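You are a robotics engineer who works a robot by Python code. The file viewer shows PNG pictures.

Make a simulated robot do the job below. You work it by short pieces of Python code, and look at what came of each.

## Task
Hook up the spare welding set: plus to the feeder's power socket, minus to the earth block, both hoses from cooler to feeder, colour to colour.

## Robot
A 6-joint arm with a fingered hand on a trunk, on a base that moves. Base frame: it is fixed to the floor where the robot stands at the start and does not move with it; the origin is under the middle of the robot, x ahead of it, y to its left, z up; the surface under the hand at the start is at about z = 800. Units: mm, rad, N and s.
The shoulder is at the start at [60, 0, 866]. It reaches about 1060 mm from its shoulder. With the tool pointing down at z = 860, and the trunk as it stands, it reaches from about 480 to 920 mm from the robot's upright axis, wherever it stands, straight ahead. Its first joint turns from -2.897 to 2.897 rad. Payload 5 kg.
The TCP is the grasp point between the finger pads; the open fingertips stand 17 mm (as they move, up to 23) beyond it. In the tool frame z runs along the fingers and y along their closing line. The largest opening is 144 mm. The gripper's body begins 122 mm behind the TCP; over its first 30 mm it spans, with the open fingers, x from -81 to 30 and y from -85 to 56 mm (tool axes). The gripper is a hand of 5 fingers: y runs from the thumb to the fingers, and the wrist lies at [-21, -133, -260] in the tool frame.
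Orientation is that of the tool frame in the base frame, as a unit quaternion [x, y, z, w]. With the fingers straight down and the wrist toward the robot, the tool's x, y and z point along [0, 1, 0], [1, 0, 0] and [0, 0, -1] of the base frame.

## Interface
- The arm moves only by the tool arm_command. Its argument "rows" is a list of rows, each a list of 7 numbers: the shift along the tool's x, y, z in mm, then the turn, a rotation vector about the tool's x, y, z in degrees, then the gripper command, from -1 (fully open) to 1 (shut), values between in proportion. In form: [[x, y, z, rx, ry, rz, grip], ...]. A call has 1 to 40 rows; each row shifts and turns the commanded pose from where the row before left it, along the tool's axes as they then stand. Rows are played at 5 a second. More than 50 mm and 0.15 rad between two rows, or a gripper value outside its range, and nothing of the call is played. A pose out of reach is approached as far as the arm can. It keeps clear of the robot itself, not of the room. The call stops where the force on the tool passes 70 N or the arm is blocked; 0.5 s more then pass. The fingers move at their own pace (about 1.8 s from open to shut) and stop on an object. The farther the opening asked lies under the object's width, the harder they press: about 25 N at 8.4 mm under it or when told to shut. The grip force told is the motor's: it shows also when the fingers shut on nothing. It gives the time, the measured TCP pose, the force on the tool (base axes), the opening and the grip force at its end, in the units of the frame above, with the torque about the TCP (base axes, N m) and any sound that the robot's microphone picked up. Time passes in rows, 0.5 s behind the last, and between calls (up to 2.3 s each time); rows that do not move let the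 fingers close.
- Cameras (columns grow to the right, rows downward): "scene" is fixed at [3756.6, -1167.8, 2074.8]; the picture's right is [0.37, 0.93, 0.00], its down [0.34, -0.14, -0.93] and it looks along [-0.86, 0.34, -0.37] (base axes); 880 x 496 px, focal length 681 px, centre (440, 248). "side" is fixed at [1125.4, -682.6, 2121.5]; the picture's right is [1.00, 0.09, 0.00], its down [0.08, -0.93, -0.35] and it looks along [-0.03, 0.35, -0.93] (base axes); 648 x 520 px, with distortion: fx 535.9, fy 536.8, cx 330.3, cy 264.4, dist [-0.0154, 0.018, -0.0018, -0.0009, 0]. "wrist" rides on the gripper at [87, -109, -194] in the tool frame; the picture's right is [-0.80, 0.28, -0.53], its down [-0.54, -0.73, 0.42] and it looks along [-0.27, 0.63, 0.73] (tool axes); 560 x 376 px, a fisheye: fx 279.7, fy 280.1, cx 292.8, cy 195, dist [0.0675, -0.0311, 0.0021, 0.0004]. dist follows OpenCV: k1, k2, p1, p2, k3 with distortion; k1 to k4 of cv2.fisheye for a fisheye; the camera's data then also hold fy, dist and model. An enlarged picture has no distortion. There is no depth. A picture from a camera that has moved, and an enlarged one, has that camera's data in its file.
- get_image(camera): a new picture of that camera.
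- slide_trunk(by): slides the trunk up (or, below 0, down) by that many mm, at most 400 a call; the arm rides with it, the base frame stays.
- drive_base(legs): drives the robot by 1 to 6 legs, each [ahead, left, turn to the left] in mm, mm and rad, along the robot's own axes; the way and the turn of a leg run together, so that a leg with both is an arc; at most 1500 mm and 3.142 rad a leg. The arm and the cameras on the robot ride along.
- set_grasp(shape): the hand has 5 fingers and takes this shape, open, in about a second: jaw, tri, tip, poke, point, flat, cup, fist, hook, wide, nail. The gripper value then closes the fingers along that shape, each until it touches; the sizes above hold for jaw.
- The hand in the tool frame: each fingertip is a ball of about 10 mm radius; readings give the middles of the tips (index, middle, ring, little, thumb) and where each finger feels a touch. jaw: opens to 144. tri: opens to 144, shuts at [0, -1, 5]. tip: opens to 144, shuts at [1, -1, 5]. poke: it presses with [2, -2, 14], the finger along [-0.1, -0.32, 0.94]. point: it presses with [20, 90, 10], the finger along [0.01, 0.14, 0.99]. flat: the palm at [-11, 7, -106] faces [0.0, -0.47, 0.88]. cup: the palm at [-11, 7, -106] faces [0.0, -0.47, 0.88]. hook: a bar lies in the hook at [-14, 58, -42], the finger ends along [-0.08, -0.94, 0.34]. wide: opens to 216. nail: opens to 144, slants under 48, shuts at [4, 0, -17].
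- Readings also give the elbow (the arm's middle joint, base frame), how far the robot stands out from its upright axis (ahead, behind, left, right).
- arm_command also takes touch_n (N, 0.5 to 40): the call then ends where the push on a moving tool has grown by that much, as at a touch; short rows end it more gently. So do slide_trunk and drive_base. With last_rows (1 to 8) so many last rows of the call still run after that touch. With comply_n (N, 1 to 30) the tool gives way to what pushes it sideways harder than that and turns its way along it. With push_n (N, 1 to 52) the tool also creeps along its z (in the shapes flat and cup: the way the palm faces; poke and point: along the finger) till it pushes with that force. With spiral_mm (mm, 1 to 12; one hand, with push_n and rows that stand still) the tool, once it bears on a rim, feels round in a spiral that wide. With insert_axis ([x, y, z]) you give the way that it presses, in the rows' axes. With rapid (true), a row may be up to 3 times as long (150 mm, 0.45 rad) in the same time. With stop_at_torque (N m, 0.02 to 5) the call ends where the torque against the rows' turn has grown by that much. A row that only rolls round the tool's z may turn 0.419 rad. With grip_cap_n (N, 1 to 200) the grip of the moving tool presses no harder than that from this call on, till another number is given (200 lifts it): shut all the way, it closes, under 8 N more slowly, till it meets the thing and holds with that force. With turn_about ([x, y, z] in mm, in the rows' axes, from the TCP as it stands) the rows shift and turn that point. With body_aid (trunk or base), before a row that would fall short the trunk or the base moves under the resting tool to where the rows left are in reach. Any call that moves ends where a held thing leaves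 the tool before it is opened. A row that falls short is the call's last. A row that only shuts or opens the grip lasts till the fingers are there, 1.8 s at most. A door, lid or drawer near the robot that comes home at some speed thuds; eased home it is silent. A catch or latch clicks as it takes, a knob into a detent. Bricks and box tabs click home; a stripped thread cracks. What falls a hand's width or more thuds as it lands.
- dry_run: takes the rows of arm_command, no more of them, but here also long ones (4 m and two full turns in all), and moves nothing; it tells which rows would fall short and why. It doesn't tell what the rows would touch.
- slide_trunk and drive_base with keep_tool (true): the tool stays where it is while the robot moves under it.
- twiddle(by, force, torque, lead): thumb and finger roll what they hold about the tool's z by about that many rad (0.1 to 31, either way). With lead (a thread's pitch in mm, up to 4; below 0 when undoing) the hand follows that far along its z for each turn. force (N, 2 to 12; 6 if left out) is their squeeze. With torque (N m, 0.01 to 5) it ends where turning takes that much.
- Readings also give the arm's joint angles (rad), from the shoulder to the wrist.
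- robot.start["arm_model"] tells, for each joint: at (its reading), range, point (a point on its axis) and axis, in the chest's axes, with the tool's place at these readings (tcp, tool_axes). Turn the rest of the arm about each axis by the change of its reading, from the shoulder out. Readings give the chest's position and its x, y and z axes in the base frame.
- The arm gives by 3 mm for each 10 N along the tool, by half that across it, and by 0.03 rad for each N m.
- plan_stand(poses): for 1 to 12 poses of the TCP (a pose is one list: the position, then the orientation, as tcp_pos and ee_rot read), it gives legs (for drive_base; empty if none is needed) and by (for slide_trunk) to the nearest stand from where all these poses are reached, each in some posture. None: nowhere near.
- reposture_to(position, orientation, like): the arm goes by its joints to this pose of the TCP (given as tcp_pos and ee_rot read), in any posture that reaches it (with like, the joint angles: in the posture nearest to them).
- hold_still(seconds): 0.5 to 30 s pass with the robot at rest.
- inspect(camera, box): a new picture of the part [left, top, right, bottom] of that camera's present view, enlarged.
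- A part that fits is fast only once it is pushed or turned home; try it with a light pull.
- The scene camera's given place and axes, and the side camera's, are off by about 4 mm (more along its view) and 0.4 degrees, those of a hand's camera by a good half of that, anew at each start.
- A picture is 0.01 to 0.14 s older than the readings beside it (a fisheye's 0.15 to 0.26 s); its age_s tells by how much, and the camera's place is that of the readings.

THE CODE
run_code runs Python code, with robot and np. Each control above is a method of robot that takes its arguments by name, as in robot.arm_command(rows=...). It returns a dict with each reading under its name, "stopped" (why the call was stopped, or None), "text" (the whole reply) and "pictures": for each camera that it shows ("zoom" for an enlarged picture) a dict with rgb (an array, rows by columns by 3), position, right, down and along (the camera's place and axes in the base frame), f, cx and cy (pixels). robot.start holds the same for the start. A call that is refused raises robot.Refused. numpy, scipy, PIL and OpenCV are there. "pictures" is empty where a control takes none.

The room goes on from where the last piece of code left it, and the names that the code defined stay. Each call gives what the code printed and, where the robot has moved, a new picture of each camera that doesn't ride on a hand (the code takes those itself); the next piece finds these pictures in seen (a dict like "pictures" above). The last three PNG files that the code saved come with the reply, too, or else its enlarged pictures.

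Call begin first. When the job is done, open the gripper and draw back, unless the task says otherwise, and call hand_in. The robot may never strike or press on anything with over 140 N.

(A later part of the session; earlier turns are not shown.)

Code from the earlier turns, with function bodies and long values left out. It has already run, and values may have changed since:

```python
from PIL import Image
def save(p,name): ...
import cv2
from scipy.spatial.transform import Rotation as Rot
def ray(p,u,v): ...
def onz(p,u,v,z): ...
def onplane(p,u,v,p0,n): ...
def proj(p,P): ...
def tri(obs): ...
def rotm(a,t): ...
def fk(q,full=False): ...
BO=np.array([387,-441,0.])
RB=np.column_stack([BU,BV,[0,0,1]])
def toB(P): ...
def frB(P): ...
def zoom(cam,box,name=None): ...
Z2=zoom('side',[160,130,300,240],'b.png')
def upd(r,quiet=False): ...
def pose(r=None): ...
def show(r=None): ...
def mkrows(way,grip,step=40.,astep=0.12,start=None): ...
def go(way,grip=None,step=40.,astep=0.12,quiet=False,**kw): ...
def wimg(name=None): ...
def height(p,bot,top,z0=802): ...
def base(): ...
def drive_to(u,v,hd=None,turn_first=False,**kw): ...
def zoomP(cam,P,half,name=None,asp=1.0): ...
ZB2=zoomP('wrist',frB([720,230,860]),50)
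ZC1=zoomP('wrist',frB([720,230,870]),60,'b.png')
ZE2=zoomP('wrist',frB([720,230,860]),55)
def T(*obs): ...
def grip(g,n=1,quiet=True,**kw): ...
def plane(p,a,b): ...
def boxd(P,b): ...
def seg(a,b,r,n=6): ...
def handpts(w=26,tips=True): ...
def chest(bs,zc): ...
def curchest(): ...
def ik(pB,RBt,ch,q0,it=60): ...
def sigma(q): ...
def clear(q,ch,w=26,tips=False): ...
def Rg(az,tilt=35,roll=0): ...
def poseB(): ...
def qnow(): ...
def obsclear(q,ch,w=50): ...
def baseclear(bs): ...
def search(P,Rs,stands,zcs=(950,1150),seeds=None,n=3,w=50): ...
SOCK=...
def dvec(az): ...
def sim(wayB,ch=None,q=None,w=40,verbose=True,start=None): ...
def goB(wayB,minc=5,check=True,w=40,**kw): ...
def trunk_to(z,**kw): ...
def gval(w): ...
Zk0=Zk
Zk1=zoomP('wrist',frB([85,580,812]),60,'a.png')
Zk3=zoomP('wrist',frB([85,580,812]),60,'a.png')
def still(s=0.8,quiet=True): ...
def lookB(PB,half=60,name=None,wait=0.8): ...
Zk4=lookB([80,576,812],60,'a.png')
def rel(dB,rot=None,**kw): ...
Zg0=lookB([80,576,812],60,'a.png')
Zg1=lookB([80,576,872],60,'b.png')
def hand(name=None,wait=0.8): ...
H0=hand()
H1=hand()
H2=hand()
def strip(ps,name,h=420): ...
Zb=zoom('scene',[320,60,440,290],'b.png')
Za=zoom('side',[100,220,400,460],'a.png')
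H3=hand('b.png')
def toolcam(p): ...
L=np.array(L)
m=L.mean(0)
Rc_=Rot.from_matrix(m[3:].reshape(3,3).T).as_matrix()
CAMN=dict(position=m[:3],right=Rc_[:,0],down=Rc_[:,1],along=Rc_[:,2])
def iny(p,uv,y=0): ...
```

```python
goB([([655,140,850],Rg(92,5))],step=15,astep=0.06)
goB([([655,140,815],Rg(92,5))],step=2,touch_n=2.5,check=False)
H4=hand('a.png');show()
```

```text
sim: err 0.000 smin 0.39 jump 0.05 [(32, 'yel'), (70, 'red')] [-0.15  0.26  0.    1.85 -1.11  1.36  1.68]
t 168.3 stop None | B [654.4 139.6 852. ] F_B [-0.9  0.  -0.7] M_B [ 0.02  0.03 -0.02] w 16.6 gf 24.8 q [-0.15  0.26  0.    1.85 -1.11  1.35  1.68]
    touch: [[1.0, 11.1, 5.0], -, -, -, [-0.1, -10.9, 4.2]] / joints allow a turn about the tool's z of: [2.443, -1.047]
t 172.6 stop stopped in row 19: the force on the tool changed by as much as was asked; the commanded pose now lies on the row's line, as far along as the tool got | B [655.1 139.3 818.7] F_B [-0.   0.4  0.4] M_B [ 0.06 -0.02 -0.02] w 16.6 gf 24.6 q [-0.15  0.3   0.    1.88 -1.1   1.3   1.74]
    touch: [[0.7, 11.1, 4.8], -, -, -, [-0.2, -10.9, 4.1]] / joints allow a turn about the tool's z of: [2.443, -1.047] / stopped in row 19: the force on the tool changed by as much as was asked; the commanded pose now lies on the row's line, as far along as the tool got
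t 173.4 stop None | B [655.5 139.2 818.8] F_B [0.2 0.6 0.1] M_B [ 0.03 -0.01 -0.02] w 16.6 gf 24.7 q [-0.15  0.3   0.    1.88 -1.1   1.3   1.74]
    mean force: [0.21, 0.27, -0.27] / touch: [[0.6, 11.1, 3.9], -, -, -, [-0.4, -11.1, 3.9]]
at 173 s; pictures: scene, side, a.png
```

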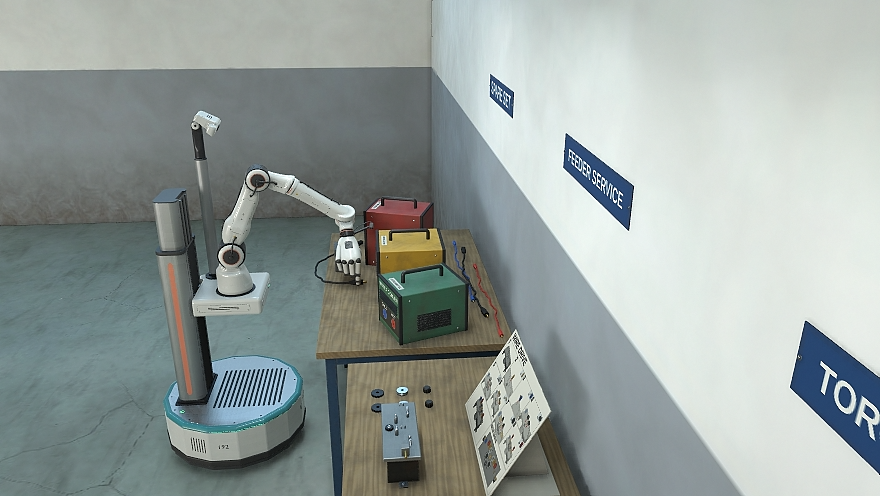

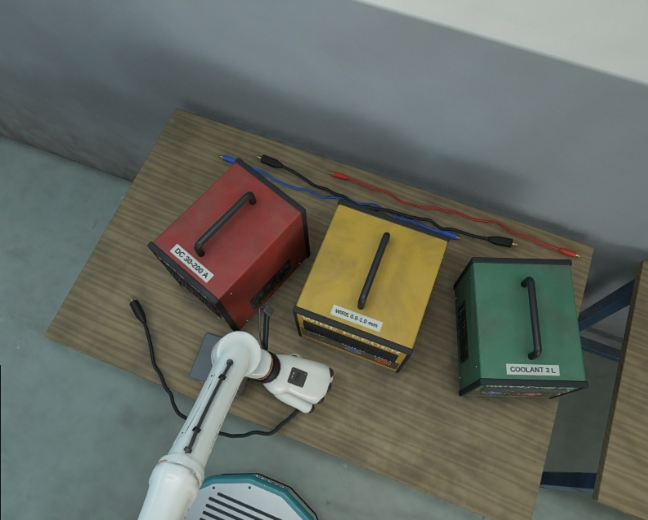

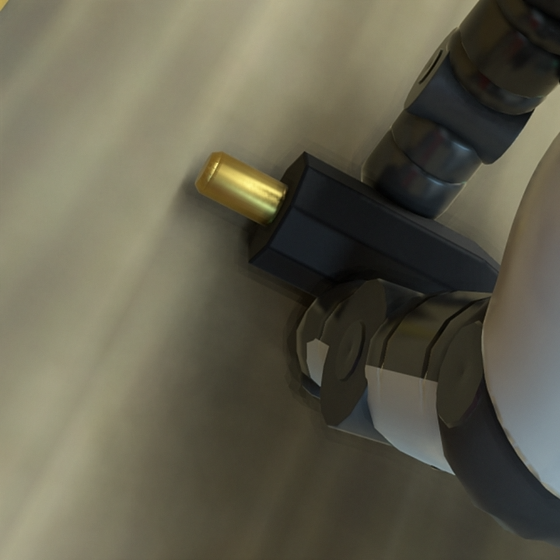

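```python
PIN=np.array([0,0,4.5])
def about(ptool,R1,n=6):
    p,R=poseB();c=p+R@ptool;rv=Rot.from_matrix(R.T@R1).as_rotvec();out=[]
    for i in range(1,n+1):
        Ri=R@Rot.from_rotvec(rv*i/n).as_matrix();out.append((c-Ri@ptool,Ri))
    return out
r=grip(1,3,quiet=False,grip_cap_n=4)
goB(about(PIN,Rg(92,40),12),astep=0.06,minc=-5,w=24)
H5=hand();show()
r=grip(1,3,quiet=False,grip_cap_n=200)
H6=hand();show()
strip([H4,H5,H6],'a.png')
```

```text
t 174.4 stop None | B [655.5 139.1 818.7] F_B [-0.5 -0.1 -0.9] M_B [ 0.03 -0.   -0.01] w 19.7 gf 4.5 q [-0.15  0.3   0.    1.88 -1.1   1.3   1.74]
    mean force: [0.24, 0.12, -0.32] / touch: [[1.0, 10.6, 4.8], -, -, -, [0.1, -12.3, 3.7]] / joints allow a turn about the tool's z of: [2.443, -1.047]
sim: err 0.000 smin 0.27 jump 0.12 [(14, 'bench'), (54, 'earth')] [-0.2   0.1   0.    2.37 -1.71  0.87  2.97]
t 178.1 stop None | B [656.  136.2 818.6] F_B [0.3 0.5 0.8] M_B [-0.01 -0.   -0.02] w 16.9 gf 4.1 q [-0.2   0.1   0.    2.37 -1.7   0.87  2.96]
    touch: [[0.7, 10.9, 5.8], -, -, -, [0.1, -11.8, 4.2]] / joints allow a turn about the tool's z of: [4.538, -0.175]
t 178.9 stop None | B [656.  136.1 818.6] F_B [1.8 0.2 1.3] M_B [-0.02  0.   -0.04] w 16.9 gf 3.9 q [-0.2   0.1   0.    2.37 -1.7   0.87  2.96]
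    mean force: [0.69, 0.04, 0.61] / touch: [[0.8, 11.1, 6.3], -, -, -, [0.1, -10.7, 4.1]]
t 179.8 stop None | B [655.7 136.2 818.6] F_B [-0.5  0.4  0.4] M_B [ 0.    0.   -0.11] w 16.9 gf 25.1 q [-0.2   0.1   0.    2.37 -1.7   0.87  2.96]
    mean force: [0.34, 0.4, 0.32] / touch: [[9.5, 9.0, 6.1], -, -, -, [1.0, -12.2, 4.8]] / joints allow a turn about the tool's z of: [4.538, -0.175]
t 180.9 stop None | B [656.  136.1 818.2] F_B [ 1.1 -0.2  0.5] M_B [-0.03 -0.01  0.01] w 16.3 gf 25.3 q [-0.2   0.1   0.    2.37 -1.7   0.87  2.96]
    mean force: [0.41, -0.01, 0.39] / touch: [[2.0, 9.9, 5.8], -, -, -, [3.2, -12.0, 3.8]]
at 181 s; pictures: scene, side, a.png
```

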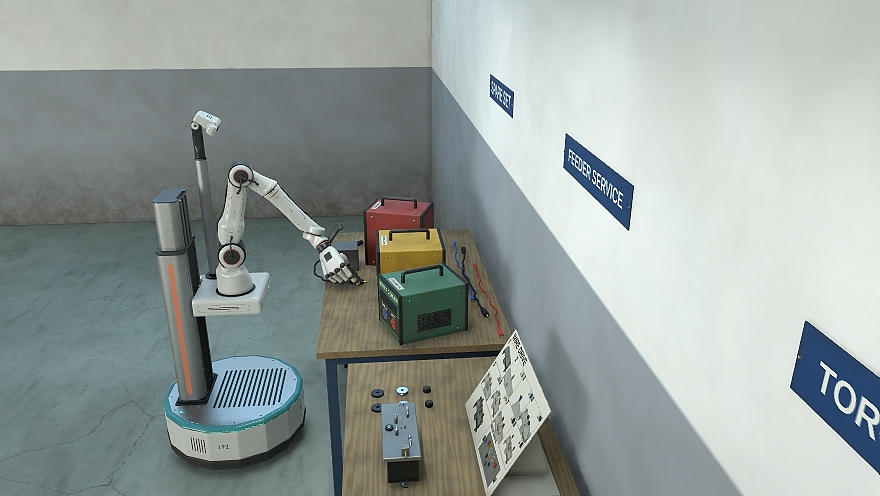

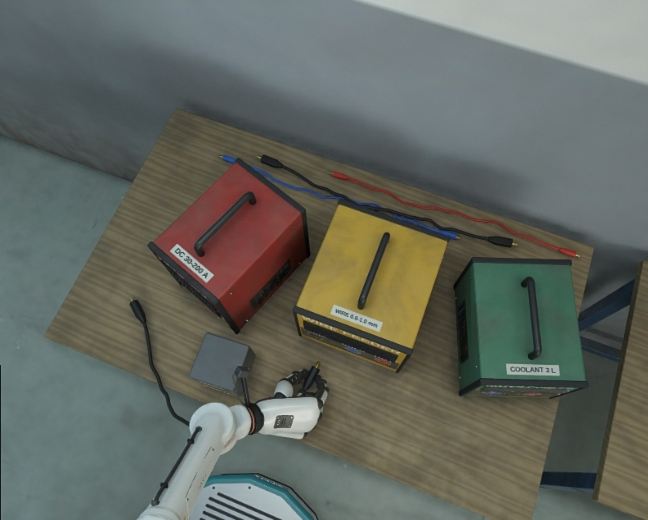

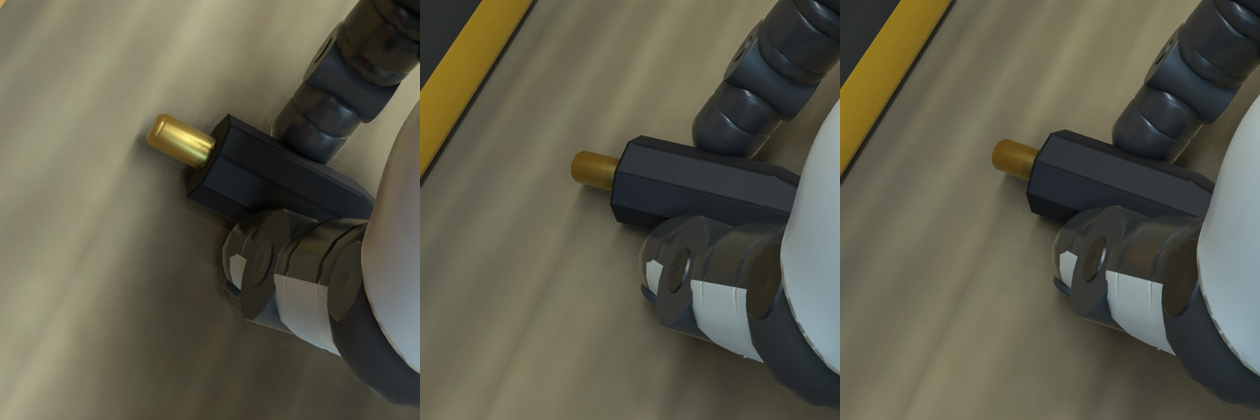

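```python
print('corner',T((ZC1,397,467),(ZE2,470,330)),'hot',T((ZC1,398.5,319),(ZE2,445,150.5)),'cold',T((ZC1,272,207),(ZE2,299.5,20)))
still();W6=wimg('a.png');W6['pose']=poseB()
pb,Rb=poseB()
Hz=lookB(pb+Rb@[22,0,22],32,'b.png',wait=0)
Zs=zoom('side',[285,340,345,390],'c.png')
for bs,zc in [([620,-560,90],850),([620,-470,90],820),([700,-560,90],850),([550,-560,90],850)]:
    ch=chest(bs,zc);q=qnow();s=''
    for roll in (-20,0,45,70):
        q,e=ik([625,203,857],Rg(90.9,40,roll),ch,q);c=clear(q,ch)
        s+=f' | {roll}: e{e:.2f} {q[4:].round(1)} s{sigma(q):.2f} c{min(c[0],c[1])}'
    print(bs,zc,s)
```

```text
corner (array([844.2, 245.6, 789.4]), [0.2, 0.2]) hot (array([797.3, 244. , 852.1]), [0.1, 0.1]) cold (array([719.6, 244. , 852.1]), [0.3, 0.3])
[620, -560, 90] 850  | -20: e0.00 [-1.7  1.4  2.3] s0.37 c(17, 'earth') | 0: e0.00 [-1.3  1.1  2.3] s0.34 c(28, 'yel') | 45: e0.00 [-0.1  0.8  1.7] s0.31 c(28, 'yel') | 70: e0.00 [0.5 1.  1.2] s0.33 c(19, 'bench')
[620, -470, 90] 820  | -20: e0.00 [-1.7  1.4  2.3] s0.41 c(17, 'earth') | 0: e0.00 [-1.4  1.2  2.3] s0.37 c(28, 'yel') | 45: e0.00 [-0.1  0.8  1.6] s0.30 c(28, 'yel') | 70: e0.00 [0.5 1.  1.2] s0.35 c(19, 'bench')
[700, -560, 90] 850  | -20: e0.00 [-1.7  1.5  2.3] s0.36 c(17, 'earth') | 0: e0.00 [-1.4  1.3  2.3] s0.34 c(28, 'yel') | 45: e0.00 [-0.2  0.8  1.9] s0.31 c(28, 'yel') | 70: e0.00 [0.5 0.9 1.4] s0.30 c(19, 'bench')
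[550, -560, 90] 850  | -20: e0.00 [-1.8  1.2  2.4] s0.36 c(17, 'earth') | 0: e0.00 [-1.3  1.   2.3] s0.31 c(28, 'yel') | 45: e0.00 [-0.   0.8  1.5] s0.32 c(28, 'yel') | 70: e0.00 [0.4 1.1 1.1] s0.34 c(19, 'bench')
at 182 s; pictures: scene, side, a.png, b.png, c.png
```

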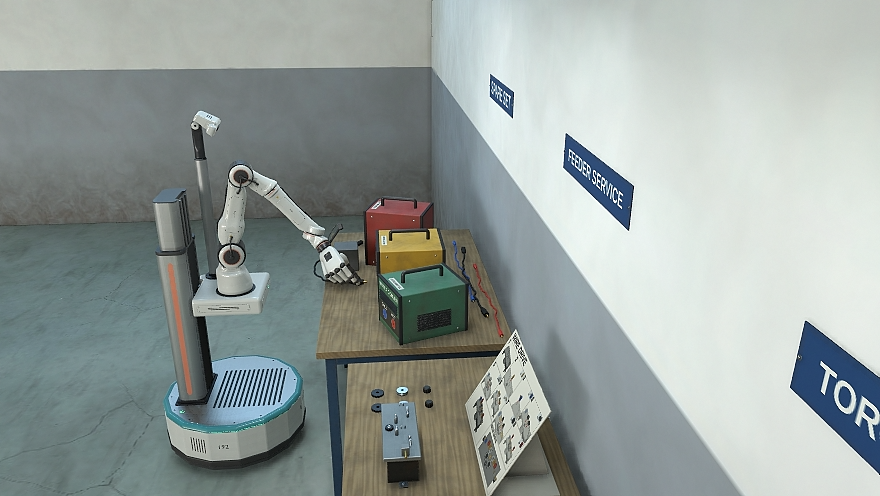

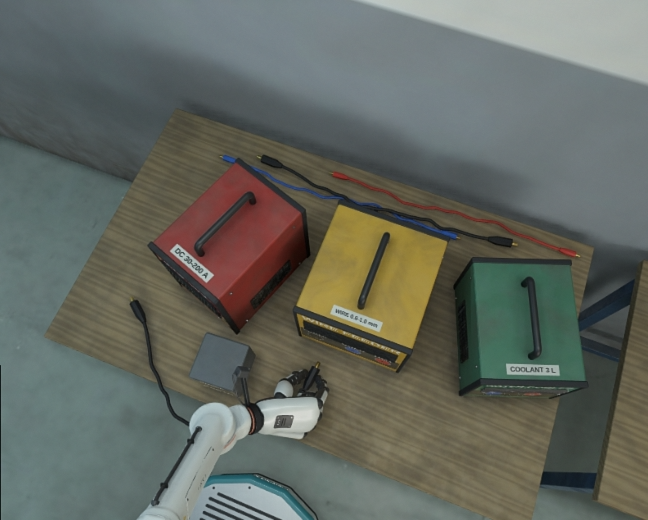

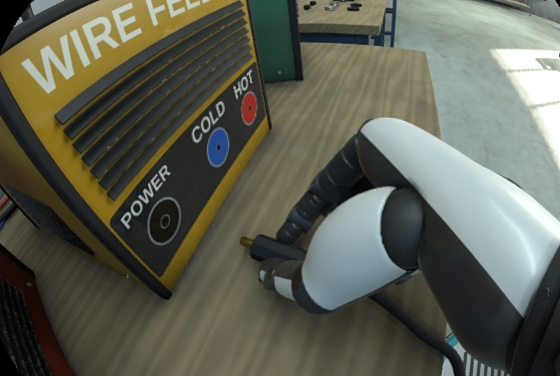

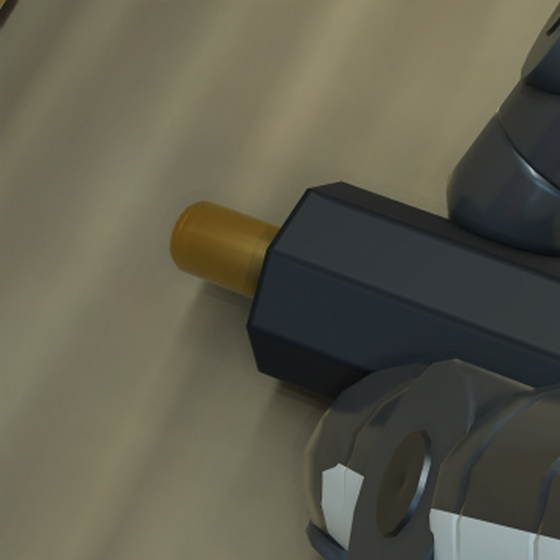

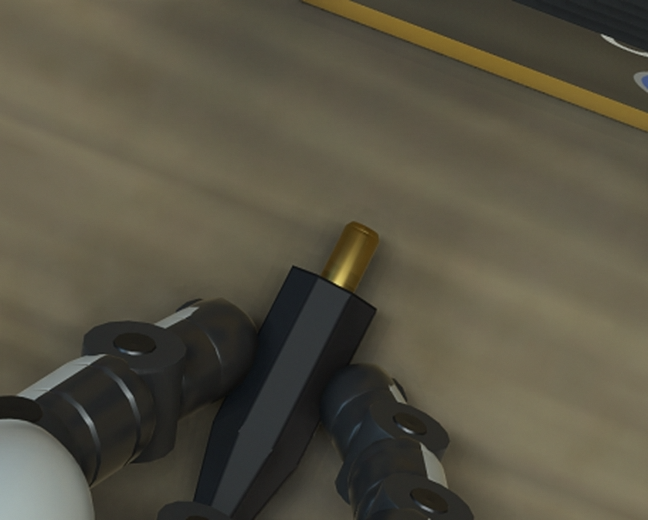

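```python
a=toB(onz(Zs,363,226,810.5));b=toB(onz(Zs,335,288,810.5));c=toB(onz(Zs,258,443,810.5));print(a,b,c,np.degrees(np.arctan2(*(b-c)[1::-1])))
a=toB(onz(Hz,182,233,810.5));b=toB(onz(Hz,300,277,810.5));print(a,b,np.degrees(np.arctan2(*(a-b)[1::-1])))
e1=toB(onz(Hz,341,182,810.5));e2=toB(onz(Hz,445,217,810.5));print(np.degrees(np.arctan2(*(e1-e2)[1::-1])))
e1=toB(onz(Hz,247,325,815.5));e2=toB(onz(Hz,380,372,815.5));print(np.degrees(np.arctan2(*(e1-e2)[1::-1])))
pb,Rb=Hz['pose'];print('tip tool',Rb.T@(a-pb),'face tool',Rb.T@(b-pb))
e1=toB(onz(Zs,302,3,798.5));e2=toB(onz(Zs,647,130,798.5));print('panel',e1,e2,np.degrees(np.arctan2(*(e2-e1)[1::-1])))
def zat(uv,half,name=None,cam='wrist'):
    p=zoom(cam,[uv[0]-half,uv[1]-half,uv[0]+half,uv[1]+half],name);p['pose']=poseB();return p
Sp=zat((164,221),32);Sc=zat((218,147),32);Sh=zat((249,109),32)
strip([Sp,Sc,Sh],'a.png',560)
```

```text
[662.982 187.591 810.5  ] [662.177 171.669 810.5  ] [658.673 131.822 810.5  ] 84.97388798746555
[659.46  184.923 810.5  ] [657.495 168.179 810.5  ] 83.30492988800272
84.06705958659325
84.90621124053604
tip tool [32.26   5.32  37.181] face tool [19.479  2.776 26.485]
panel [628.481 234.422 798.5  ] [716.997 235.385 798.5  ] 0.623172517313395
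at 182 s; pictures: a.png
```

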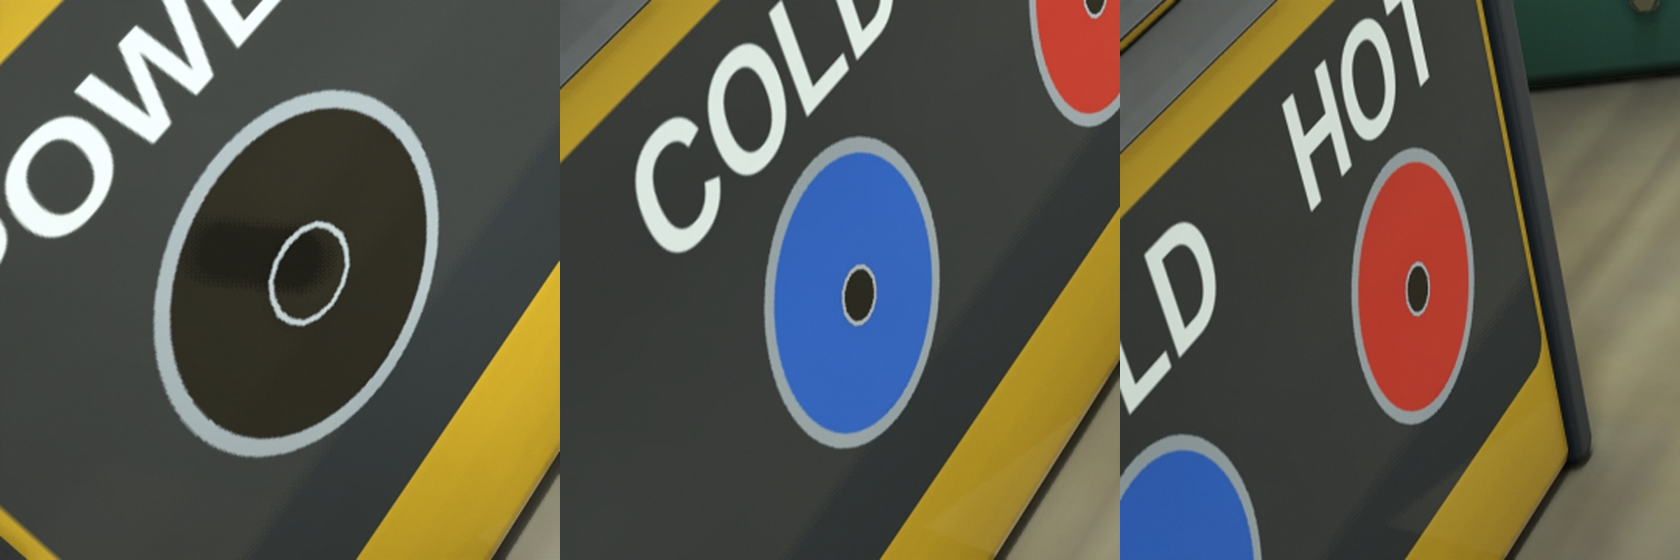

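```python
OBS={'power':[(ZB2,81,158),(ZC1,95.5,51),(Sp,309,273.5)],
     'fcold':[(ZC1,272,207),(ZE2,299.5,20),(Sc,299.5,295)],
     'fhot':[(ZC1,398.5,319),(ZE2,445,150.5),(Sh,297.5,288.5)],
     'ycorner':[(ZC1,397,467),(ZE2,470,330),(Sh,462,467)]}
for k,v in OBS.items(): print(k,T(*v))
# panel plane from its bottom edge in the wrist picture
Zb_=zat((205,235),45,'a.png')
```

```text
power (array([627.1, 226.1, 861.4]), [2.6, 1.5, 3.5])
fcold (array([724.1, 227.9, 860.4]), [2.8, 1.8, 1.8])
fhot (array([799.1, 228.6, 860. ]), [2.7, 1.8, 1.8])
ycorner (array([844.5, 231. , 798. ]), [2.2, 1.7, 0.7])
at 182 s; pictures: a.png
```

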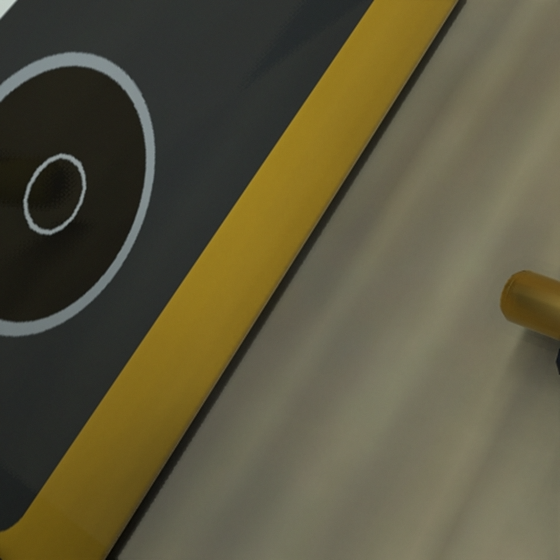

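```python
from scipy.optimize import least_squares
def projN(p,P):
    P=np.asarray(P,float)-np.array(p['position'])
    z=P@p['along'];return np.stack([p['f']*(P@p['right'])/z+p['cx'],p['f']*(P@p['down'])/z+p['cy']],-1)
def findring(p,PB,az,rs=np.arange(15,24,0.5),half=36,s=5,dbg=False):
    t=dvec(az-90);g=np.arange(-half*s,half*s+1)/s
    A,Bz=np.meshgrid(g,-g);P=np.array(PB)+A[...,None]*t+Bz[...,None]*np.array([0,0,1.])
    uv=projN(p,P@RB.T+BO).astype(np.float32)
    im=cv2.remap(p['rgb'],uv[...,0]-.5,uv[...,1]-.5,cv2.INTER_LINEAR,borderMode=cv2.BORDER_REPLICATE).astype(np.float32)
    m=im.min(2);m=cv2.GaussianBlur(m,(0,0),1.2)
    th=cv2.morphologyEx(m,cv2.MORPH_TOPHAT,cv2.getStructuringElement(cv2.MORPH_ELLIPSE,(4*s+1,4*s+1)));th=np.minimum(th,60)
    best=None
    for r in rs:
        k=int((r+2)*s);yy,xx=np.mgrid[-k:k+1,-k:k+1];ker=np.exp(-((np.hypot(xx,yy)/s-r)/0.7)**2).astype(np.float32);ker/=ker.sum()
        c=cv2.filter2D(th,-1,ker,borderType=cv2.BORDER_CONSTANT);j=np.unravel_index(c.argmax(),c.shape)
        if best is None or c[j]>best[0]: best=(c[j],r,j)
    sc,r,(iy,ix)=best;ca,cb=A[iy,ix],Bz[iy,ix]
    x=np.array([ca,cb,r,0,0])
    for it in range(2):
        sel=(np.abs(np.hypot(A-x[0],Bz-x[1])-x[2])<1.6)&(th>0.5*sc)
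        def f(x):
            da=A[sel]-x[0];db=Bz[sel]-x[1];ang=np.arctan2(db,da)
            return np.r_[(np.hypot(da,db)-x[2]-x[3]*np.cos(2*ang)-x[4]*np.sin(2*ang))*np.sqrt(th[sel]/60),3*x[3:]]
        x=least_squares(f,x).x
    C=np.array(PB)+x[0]*t+x[1]*np.array([0,0,1.]);u=projN(p,frB(C))
    if dbg:
        v=im.astype(np.uint8).copy();cv2.circle(v,(int(round((x[0]+half)*s)),int(round((half-x[1])*s))),int(x[2]*s),(0,255,0),1);cv2.drawMarker(v,(int(round((x[0]+half)*s)),int(round((half-x[1])*s))),(0,255,0),0,8);return u,C,x[2],sc,v
    return u,C,x[2],sc
SOCK.update(power=([627,227,860.5],90.7),fcold=([724,228,860.5],90.7),fhot=([799,229,860.5],90.7))
ims=[]
for k,p in [('power',Sp),('fcold',Sc),('fhot',Sh),('power',ZB2),('fcold',ZC1)]:
    u,C,r,sc,v=findring(p,*SOCK[k],dbg=True);print(k,u,C,r,sc);ims.append(v)
Image.fromarray(np.hstack(ims)).save('a.png')
```

```text
power [308.715 272.571] [630.241 227.04  863.078] 18.871936251270473 57.63818
fcold [297.922 294.779] [724.559 228.007 862.359] 18.976541705345937 57.975037
fhot [296.309 288.938] [799.918 229.011 861.597] 19.097698444119978 57.808205
power [ 81.298 158.529] [624.965 226.975 860.297] 19.172349624187508 57.50427
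fcold [272.246 207.639] [721.58  227.97  859.102] 19.13309997491629 57.650696
at 182 s; pictures: a.png
```

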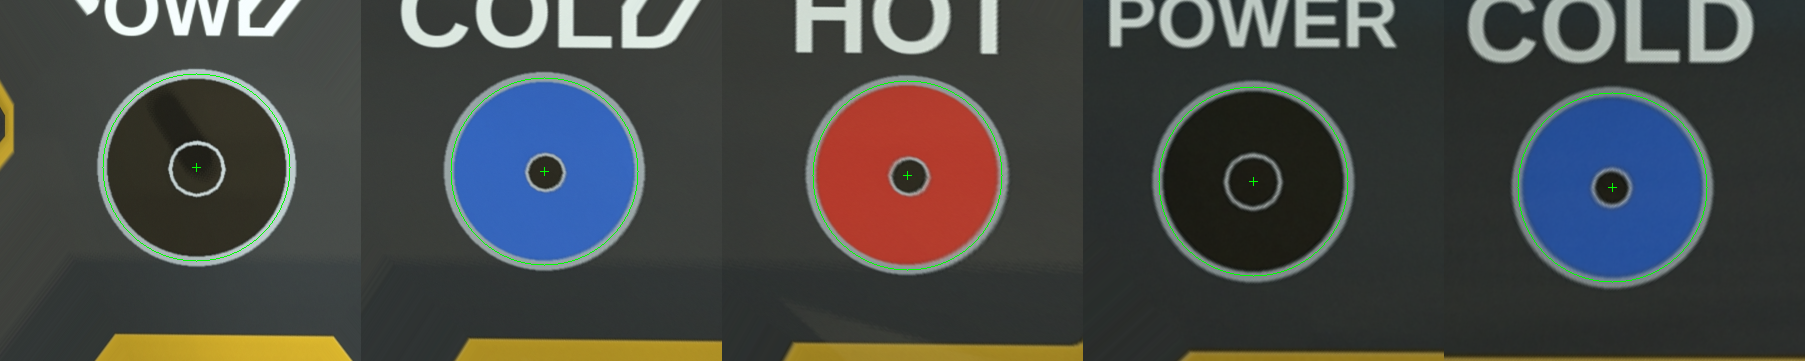

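```python
goB([([656,130,870],Rg(92,35))],step=15,minc=-5,w=24)
trunk_to(840,keep_tool=True)
drive_to(640,-540,90,keep_tool=True)
CAL=[]
def shoot(keys,wait=1.2):
    still(wait);pb=poseB();W=wimg()
    for k in keys:
        u,v=proj(W,frB(SOCK[k][0]))
        if not(30<u<530 and 25<v<350): continue
        h=float(np.clip(280*40/np.linalg.norm(W['position']-frB(SOCK[k][0])),30,70));h=min(h,v,u,376-v)
        p=zoom('wrist',[u-h,v-h,u+h,v+h]);p['pose']=pb
        uv,C,r,sc=findring(p,*SOCK[k])
        if sc>35: CAL.append((k,p,uv,r))
        print('  ',k,C.round(1),round(r,2),round(sc))
for k,p in [('power',Sp),('fcold',Sc),('fhot',Sh)]:
    uv,C,r,sc=findring(p,*SOCK[k]);CAL.append((k,p,uv,r))
for P,R in [([656,130,870],Rg(92,35)),([680,110,880],Rg(115,40)),([700,100,890],Rg(140,25)),([690,120,880],Rg(95,40,35)),([680,120,900],Rg(75,50,10))]:
    goB([(P,R)],step=20,astep=0.08,w=24,quiet=True);shoot(['power','fcold','fhot'])
```

```text
sim: err 0.000 smin 0.29 jump 0.21 [(44, 'bench'), (77, 'earth')] [-0.19 -0.02  0.    2.3  -1.44  0.93  2.55]
t 182.9 stop None | B [652.8 131.4 869.5] F_B [-0.5 -0.2 -0.8] M_B [ 0.03  0.01 -0.03] w 15.8 gf 24.9 q [-0.2  -0.02  0.    2.3  -1.45  0.93  2.55]
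    touch: [[2.2, 10.7, 6.6], -, -, -, [0.7, -12.0, 4.1]] / joints allow a turn about the tool's z of: [2.793, -0.698]
t 185.1 stop None | B [654.5 129.4 869.8] F_B [-0.8  0.2 -0.1] M_B [ 0.06  0.03 -0.07] w 15.7 gf 24.9 q [-0.19 -0.18  0.    2.15 -1.27  1.1   2.15]
    touch: [[1.0, 11.1, 5.0], -, -, -, [-0.1, -12.2, 3.5]]
   chest 842.5
t 188.2 stop None | B [652.9 131.5 869.1] F_B [-1.  -0.6 -0.6] M_B [ 0.04  0.01 -0.07] w 16.2 gf 25.1 q [-0.25  0.06  0.    1.91 -1.29  1.17  2.17]
    touch: [[1.0, 11.4, 5.7], -, -, -, [-0.6, -12.0, 4.4]]
   base [ 641.4 -541.    90.4]
   power [631.5 227.1 864.1] 18.87 57
   fcold [725.6 228.  863.5] 18.92 57
   fhot [800.8 229.  862.6] 19.05 57
   power [630.  227.  864.4] 18.93 58
   fcold [724.3 228.  864. ] 18.94 58
   fhot [799.2 229.  863.1] 19.02 58
   power [628.7 227.  864.8] 18.88 57
   fcold [722.7 228.  864. ] 18.92 58
   fhot [797.5 229.  863. ] 19.01 58
   power [635.  227.1 863.2] 18.86 57
   fcold [728.9 228.1 862.4] 18.92 58
   fhot [803.7 229.1 861.3] 19.03 58
   power [632.3 227.1 864.5] 18.86 57
   fcold [726.3 228.  863.9] 18.92 58
   fhot [801.2 229.  863. ] 19.0 58
at 208 s; pictures: scene, side, 206_zoom.png, 207_zoom.png, 208_zoom.png
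```

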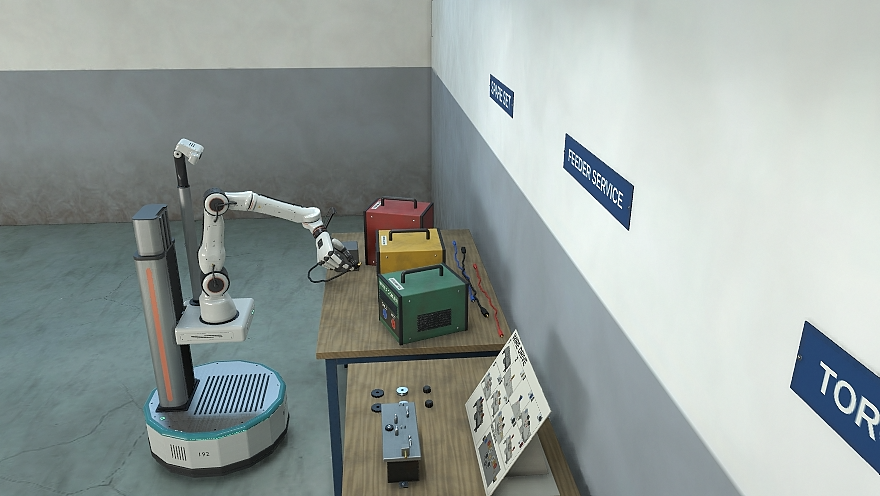

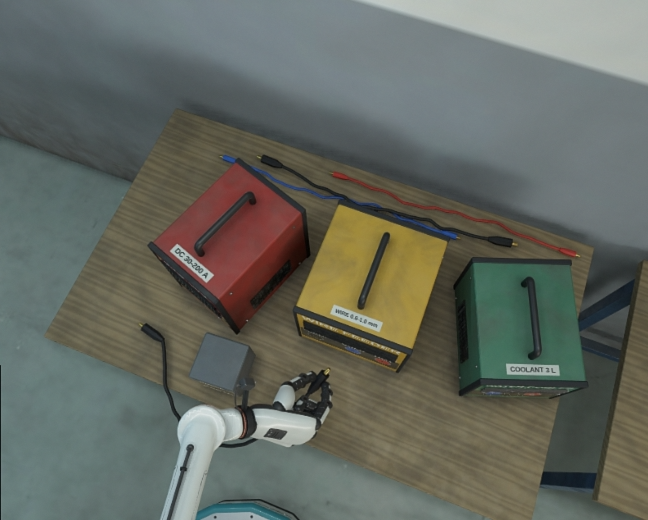

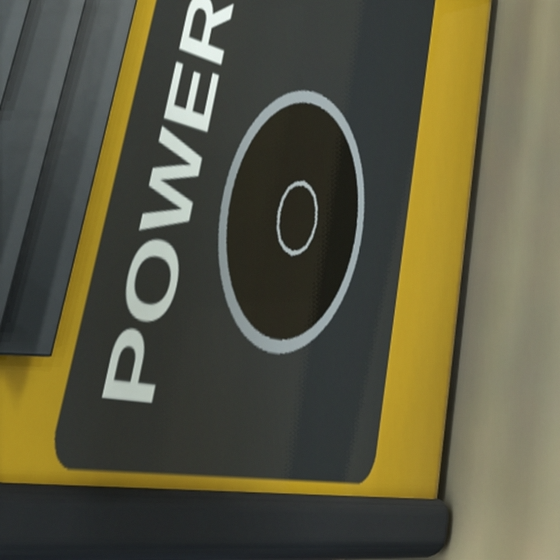

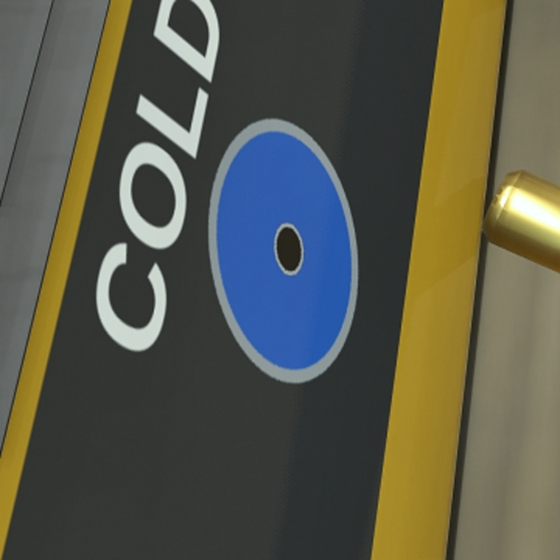

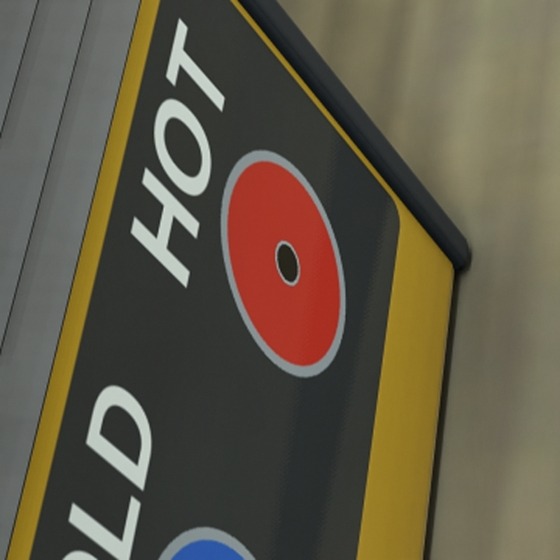

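```python
CX=np.zeros(6)
def corr(p,x=None):
    x=CX if x is None else x
    Rc=np.column_stack([p['right'],p['down'],p['along']]);Rn=Rc@Rot.from_rotvec(x[3:]*1e-3).as_matrix()
    q=dict(p);q.update(position=np.array(p['position'])+Rc@x[:3],right=Rn[:,0],down=Rn[:,1],along=Rn[:,2]);return q
obs=[(k,p,uv,1.0) for k,p,uv,r in CAL]
for k,p in [('power',ZB2),('power',ZC1),('fcold',ZC1),('fhot',ZC1),('fhot',ZE2)]:
    obs.append((k,p,findring(p,*SOCK[k])[0],0.4))
obs+=[('tip',Zk3,(94,221),1),('tip',Zk4,(85,213),1),('tip',Zk0,(110,228),0.3),('tip',Zk1,(83,258),0.3)]
keys=['power','fcold','fhot','tip']
def res(x):
    out=[]
    for k,p,uv,w in obs:
        X=frB(x[6+3*keys.index(k):9+3*keys.index(k)]);o,d=ray(corr(p,x[:6]),*uv)
        out+=list(w*np.cross(d,X-o)/0.7)
    out+=list(x[:3]/2.5)+list(x[3:6]/4.5)+[(x[8]-x[11])/0.2,(x[8]-x[14])/0.2,(x[17]-810.5)/1.0]
    return np.array(out)
x0=np.r_[np.zeros(6),SOCK['power'][0],SOCK['fcold'][0],SOCK['fhot'][0],[39,575,810]]
s=least_squares(res,x0);print(s.x.round(2));print(np.sqrt(np.diag(np.linalg.inv(s.jac.T@s.jac))).round(2))
print(np.linalg.norm(s.fun[:3*len(obs)].reshape(-1,3),axis=1).round(1)*0.7)
```

```text
[  0.95   2.84  -1.38  -1.52   3.52  -3.17 629.64 227.9  857.83 725.5  228.47 857.83 801.31 228.95 857.79  42.59 570.61 810.27]
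[1.09 1.   1.26 2.44 2.94 2.51 0.64 0.76 0.72 0.56 0.66 0.73 0.6  0.64 0.73 0.74 0.88 0.99]
[0.14 0.28 0.42 1.19 1.05 0.91 0.42 0.28 0.21 0.35 0.21 0.07 0.42 0.56 0.56 0.84 0.91 1.19 0.63 0.42 0.42 0.56 0.91 0.91 0.63 0.21 0.91]
at 208 s; pictures: none, as the robot has not moved
```

```python
CX=s.x[:6].copy()
SOCK.update(power=(list(s.x[6:9]),90.4),fcold=(list(s.x[9:12]),90.4),fhot=(list(s.x[12:15]),90.4))
tipW=toB(onz(corr(Hz),182,233,810.5));tipS=toB(onz(Zs,363,226,810.5));print(tipW,tipS,tipW-tipS)
print(toB(onz(Z2,38,119,810.5)),s.x[15:18])
OFFS=np.r_[(tipW-tipS)[:2],0]
def scorr(p):
    q=dict(p);q['position']=np.array(p['position'])+RB@OFFS;return q
def views(PB,hw=36,hs=20,hc=14,wait=1.0,scene=True,name='a.png'):
    still(wait);pb=poseB()
    V={'w':corr(zoomP('wrist',frB(PB),hw)),'s':scorr(zoomP('side',frB(PB),hs,asp=648/520))}
    if scene: V['c']=zoomP('scene',frB(PB),hc,asp=1.2)
    V['pose']=pb
    save(V['w'],'a.png');save(V['s'],'b.png')
    if scene: save(V['c'],'c.png')
    return V
goB([([627,145,864],Rg(98,40))],step=20,astep=0.08,w=24)
V=views([628,180,858],hw=45)
show();print(V['c']['rgb'].shape)
```

```text
[656.061 181.325 810.5  ] [662.982 187.591 810.5  ] [-6.921 -6.266  0.   ]
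[ 49.135 580.989 810.5  ] [ 42.593 570.606 810.273]
sim: err 0.000 smin 0.33 jump 0.07 [(61, 'bench'), (84, 'earth')] [-0.27  0.05  0.    1.98 -1.34  1.01  2.32]
t 209.8 stop None | B [627.2 144.2 865.5] F_B [-0.5  0.1  0.7] M_B [-0.02 -0.04  0.  ] w 16.1 gf 25.1 q [-0.27  0.04  0.    1.98 -1.34  1.01  2.31]
    touch: [[2.9, 11.2, 5.9], -, -, -, [3.7, -10.4, 4.4]] / joints allow a turn about the tool's z of: [2.443, -1.047]
t 210.9 stop None | B [627.5 143.9 865.8] F_B [-0.1  0.8 -0.9] M_B [-0.05 -0.03  0.01] w 16.1 gf 25.1 q [-0.27  0.04  0.    1.98 -1.34  1.    2.31]
    mean force: [0.65, 0.27, 0.0] / touch: [[3.0, 11.3, 6.5], -, -, -, [3.5, -11.4, 4.1]]
(496, 880, 3)
at 211 s; pictures: scene, side, a.png, b.png, c.png
```

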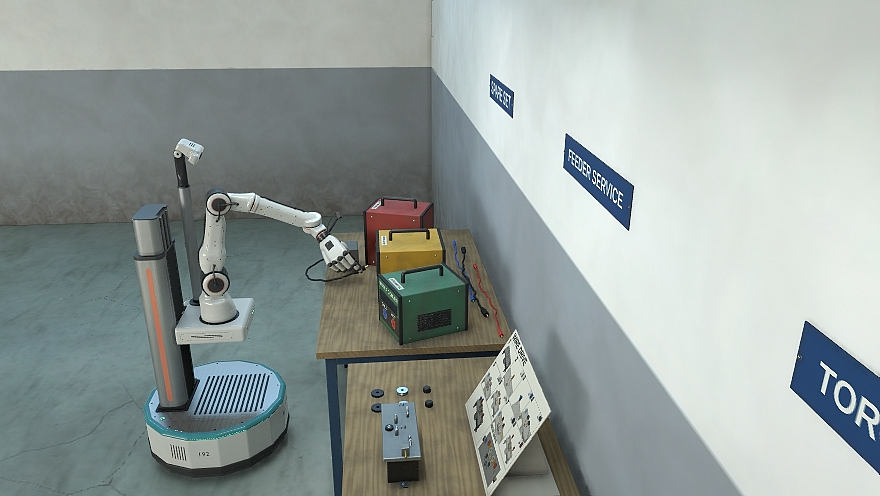

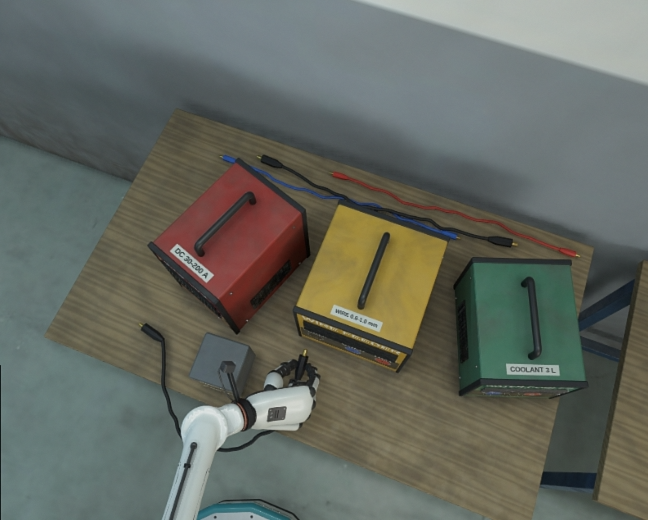

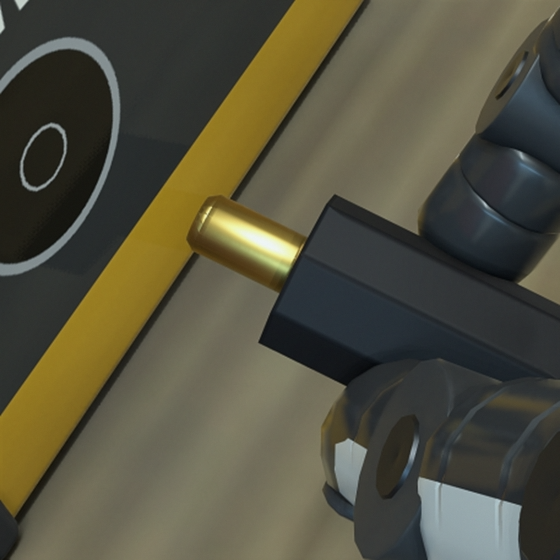

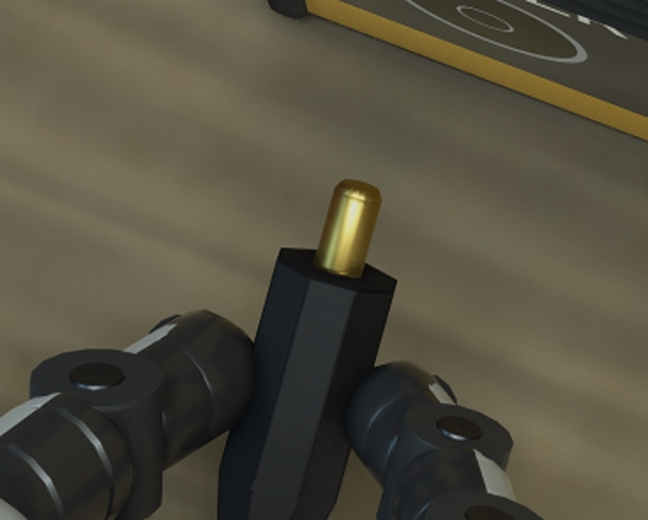

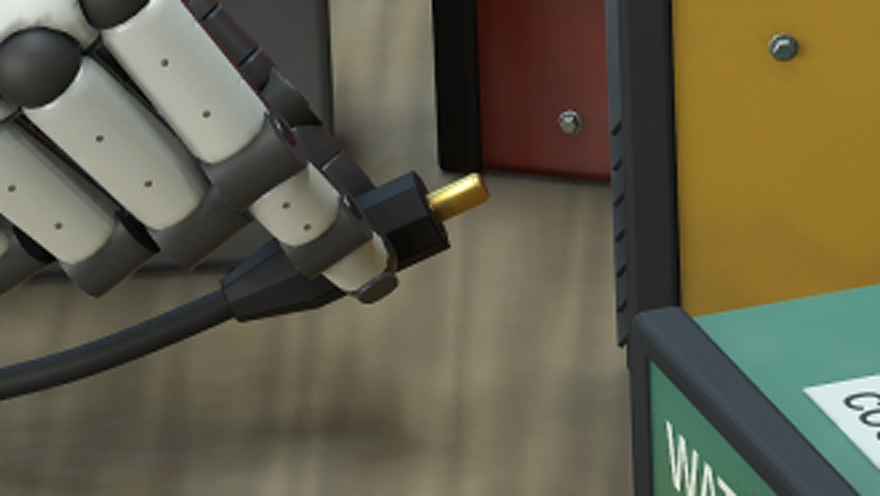

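```python
def pintip(p):
    im=p['rgb'].astype(int);hsv=cv2.cvtColor(p['rgb'],cv2.COLOR_RGB2HSV)
    m=((hsv[...,0]>12)&(hsv[...,0]<35)&(hsv[...,1]>110)&(hsv[...,2]>110)).astype(np.uint8)
    return m
A1=zoomP('scene',frB([628,165,860]),14,asp=1.2)
still(6,quiet=False)
A2=zoomP('scene',frB([628,165,860]),14,asp=1.2)
Image.fromarray(np.vstack([A1['rgb'],A2['rgb']])).save('a.png')
```

```text
t 216.9 stop None | B [627.5 143.8 865.7] F_B [-0.8 -0.2 -0.5] M_B [-0.08  0.04 -0.01] w 16.4 gf 25.0 q [-0.27  0.04  0.    1.98 -1.34  1.    2.31]
    mean force: [0.21, 0.08, -0.4] / touch: [[2.0, 10.7, 6.0], -, -, -, [0.8, -11.7, 3.9]]
at 217 s; pictures: scene, side, a.png
```

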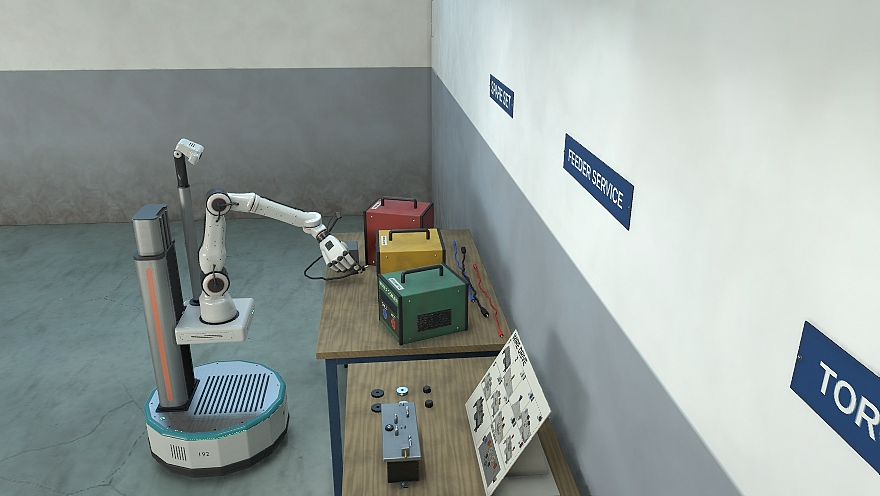

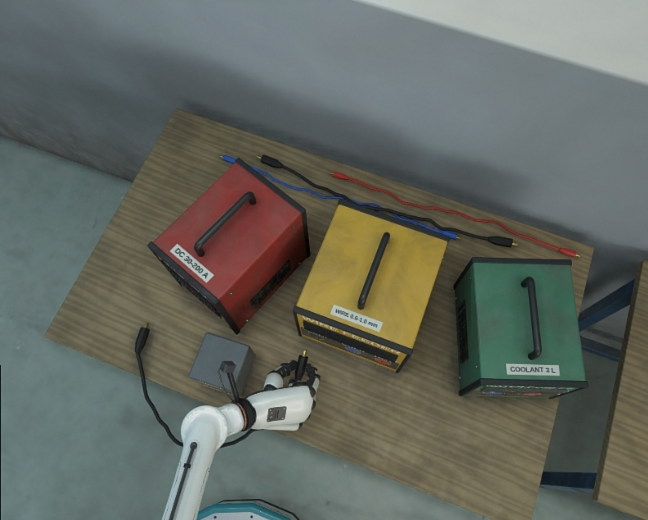

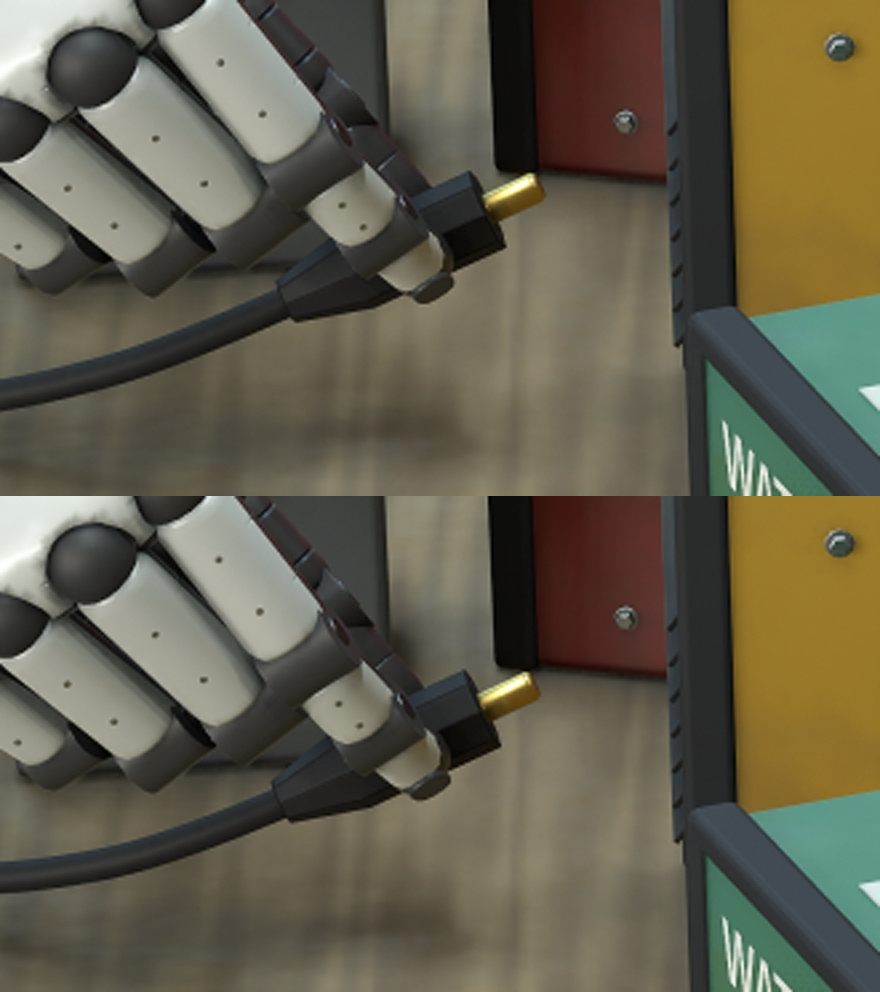

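```python
goB([([610,160,1000],Rg(95,45)),([480,185,1200],Rg(90,50)),([380,200,1330],Rg(90,55))],step=35,astep=0.08,w=24)
drive_to(420,-500)
trunk_to(1130)
```

```text
sim: err 0.307 smin 0.08 jump 0.25 [(64, 'yel'), (106, 'earth')] [-0.71  0.52  0.    0.46 -1.76  2.1   1.5 ]
Traceback (most recent call last):
  File "code41", line 2, in <module>
    goB([([610,160,1000],Rg(95,45)),([480,185,1200],Rg(90,50)),([380,200,1330],Rg(90,55))],step=35,astep=0.08,w=24)
    ~~~^^^^^^^^^^^^^^^^^^^^^^^^^^^^^^^^^^^^^^^^^^^^^^^^^^^^^^^^^^^^^^^^^^^^^^^^^^^^^^^^^^^^^^^^^^^^^^^^^^^^^^^^^^^^
  File "code16", line 17, in goB
    assert s['e']<0.01 and s['c']>=minc and s['jump']<0.7,('unsafe',s)
           ^^^^^^^^^^^^^^^^^^^^^^^^^^^^^^^^^^^^^^^^^^^^^^
AssertionError: ('unsafe', {'e': 0.30669013556789, 's': np.float64(0.08081467503891457), 'jump': np.float64(0.2525434925648509), 'c': 64, 'q': array([-0.713,  0.522,  0.   ,  0.462, -1.763,  2.097,  1.498])})
at 217 s; pictures: none, as the robot has not moved
```

```python
goB([([610,150,920],Rg(95,42))],step=35,astep=0.08,w=24)
trunk_to(1130)
goB([([480,185,1260],Rg(90,50))],step=35,astep=0.08,w=24)
drive_to(380,-450)
```

```text
sim: err 0.000 smin 0.35 jump 0.09 [(72, 'earth'), (103, 'earth')] [-0.33  0.04  0.    1.86 -1.34  1.17  2.23]
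t 218.2 stop None | B [608.5 150.9 917.1] F_B [-0.3  0.4 -0.6] M_B [-0.04 -0.    0.  ] w 16.4 gf 24.9 q [-0.32  0.04  0.    1.86 -1.34  1.16  2.24]
    touch: [[2.3, 11.2, 5.0], -, -, -, [-1.6, -11.4, 3.9]] / joints allow a turn about the tool's z of: [2.269, -1.222]
t 222.4 stop None | B [ 608.8  151.1 1205.2] F_B [-0.6  0.2 -1.2] M_B [0.06 0.01 0.  ] w 16.3 gf 24.8 q [-0.33  0.04  0.    1.86 -1.34  1.16  2.24]
    touch: [[3.5, 11.4, 5.1], -, -, -, [1.9, -11.6, 4.3]]
   chest 1127.9
sim: err 0.000 smin 0.34 jump 0.08 [(176, 'red'), (286, 'red')] [-0.57  0.26  0.    1.52 -1.51  1.52  2.31]
t 224.6 stop None | B [ 480.3  186.8 1259.3] F_B [ 0.6 -1.1 -1.3] M_B [0.01 0.01 0.04] w 15.9 gf 25.1 q [-0.57  0.26  0.    1.52 -1.5   1.51  2.31]
    touch: [[2.2, 11.4, 4.8], -, -, -, [1.8, -10.8, 3.9]] / joints allow a turn about the tool's z of: [1.745, -1.745]
t 227.2 stop None | B [ 218.2  278.6 1258.6] F_B [ 0.5  0.7 -0.7] M_B [ 0.09 -0.05  0.01] w 16.0 gf 25.7 q [-0.57  0.26  0.    1.52 -1.51  1.52  2.31]
    touch: [[2.2, 11.4, 5.4], -, -, -, [0.9, -11.1, 4.5]]
   base [ 380.1 -447.3   90.2]
at 228 s; pictures: scene, side
```

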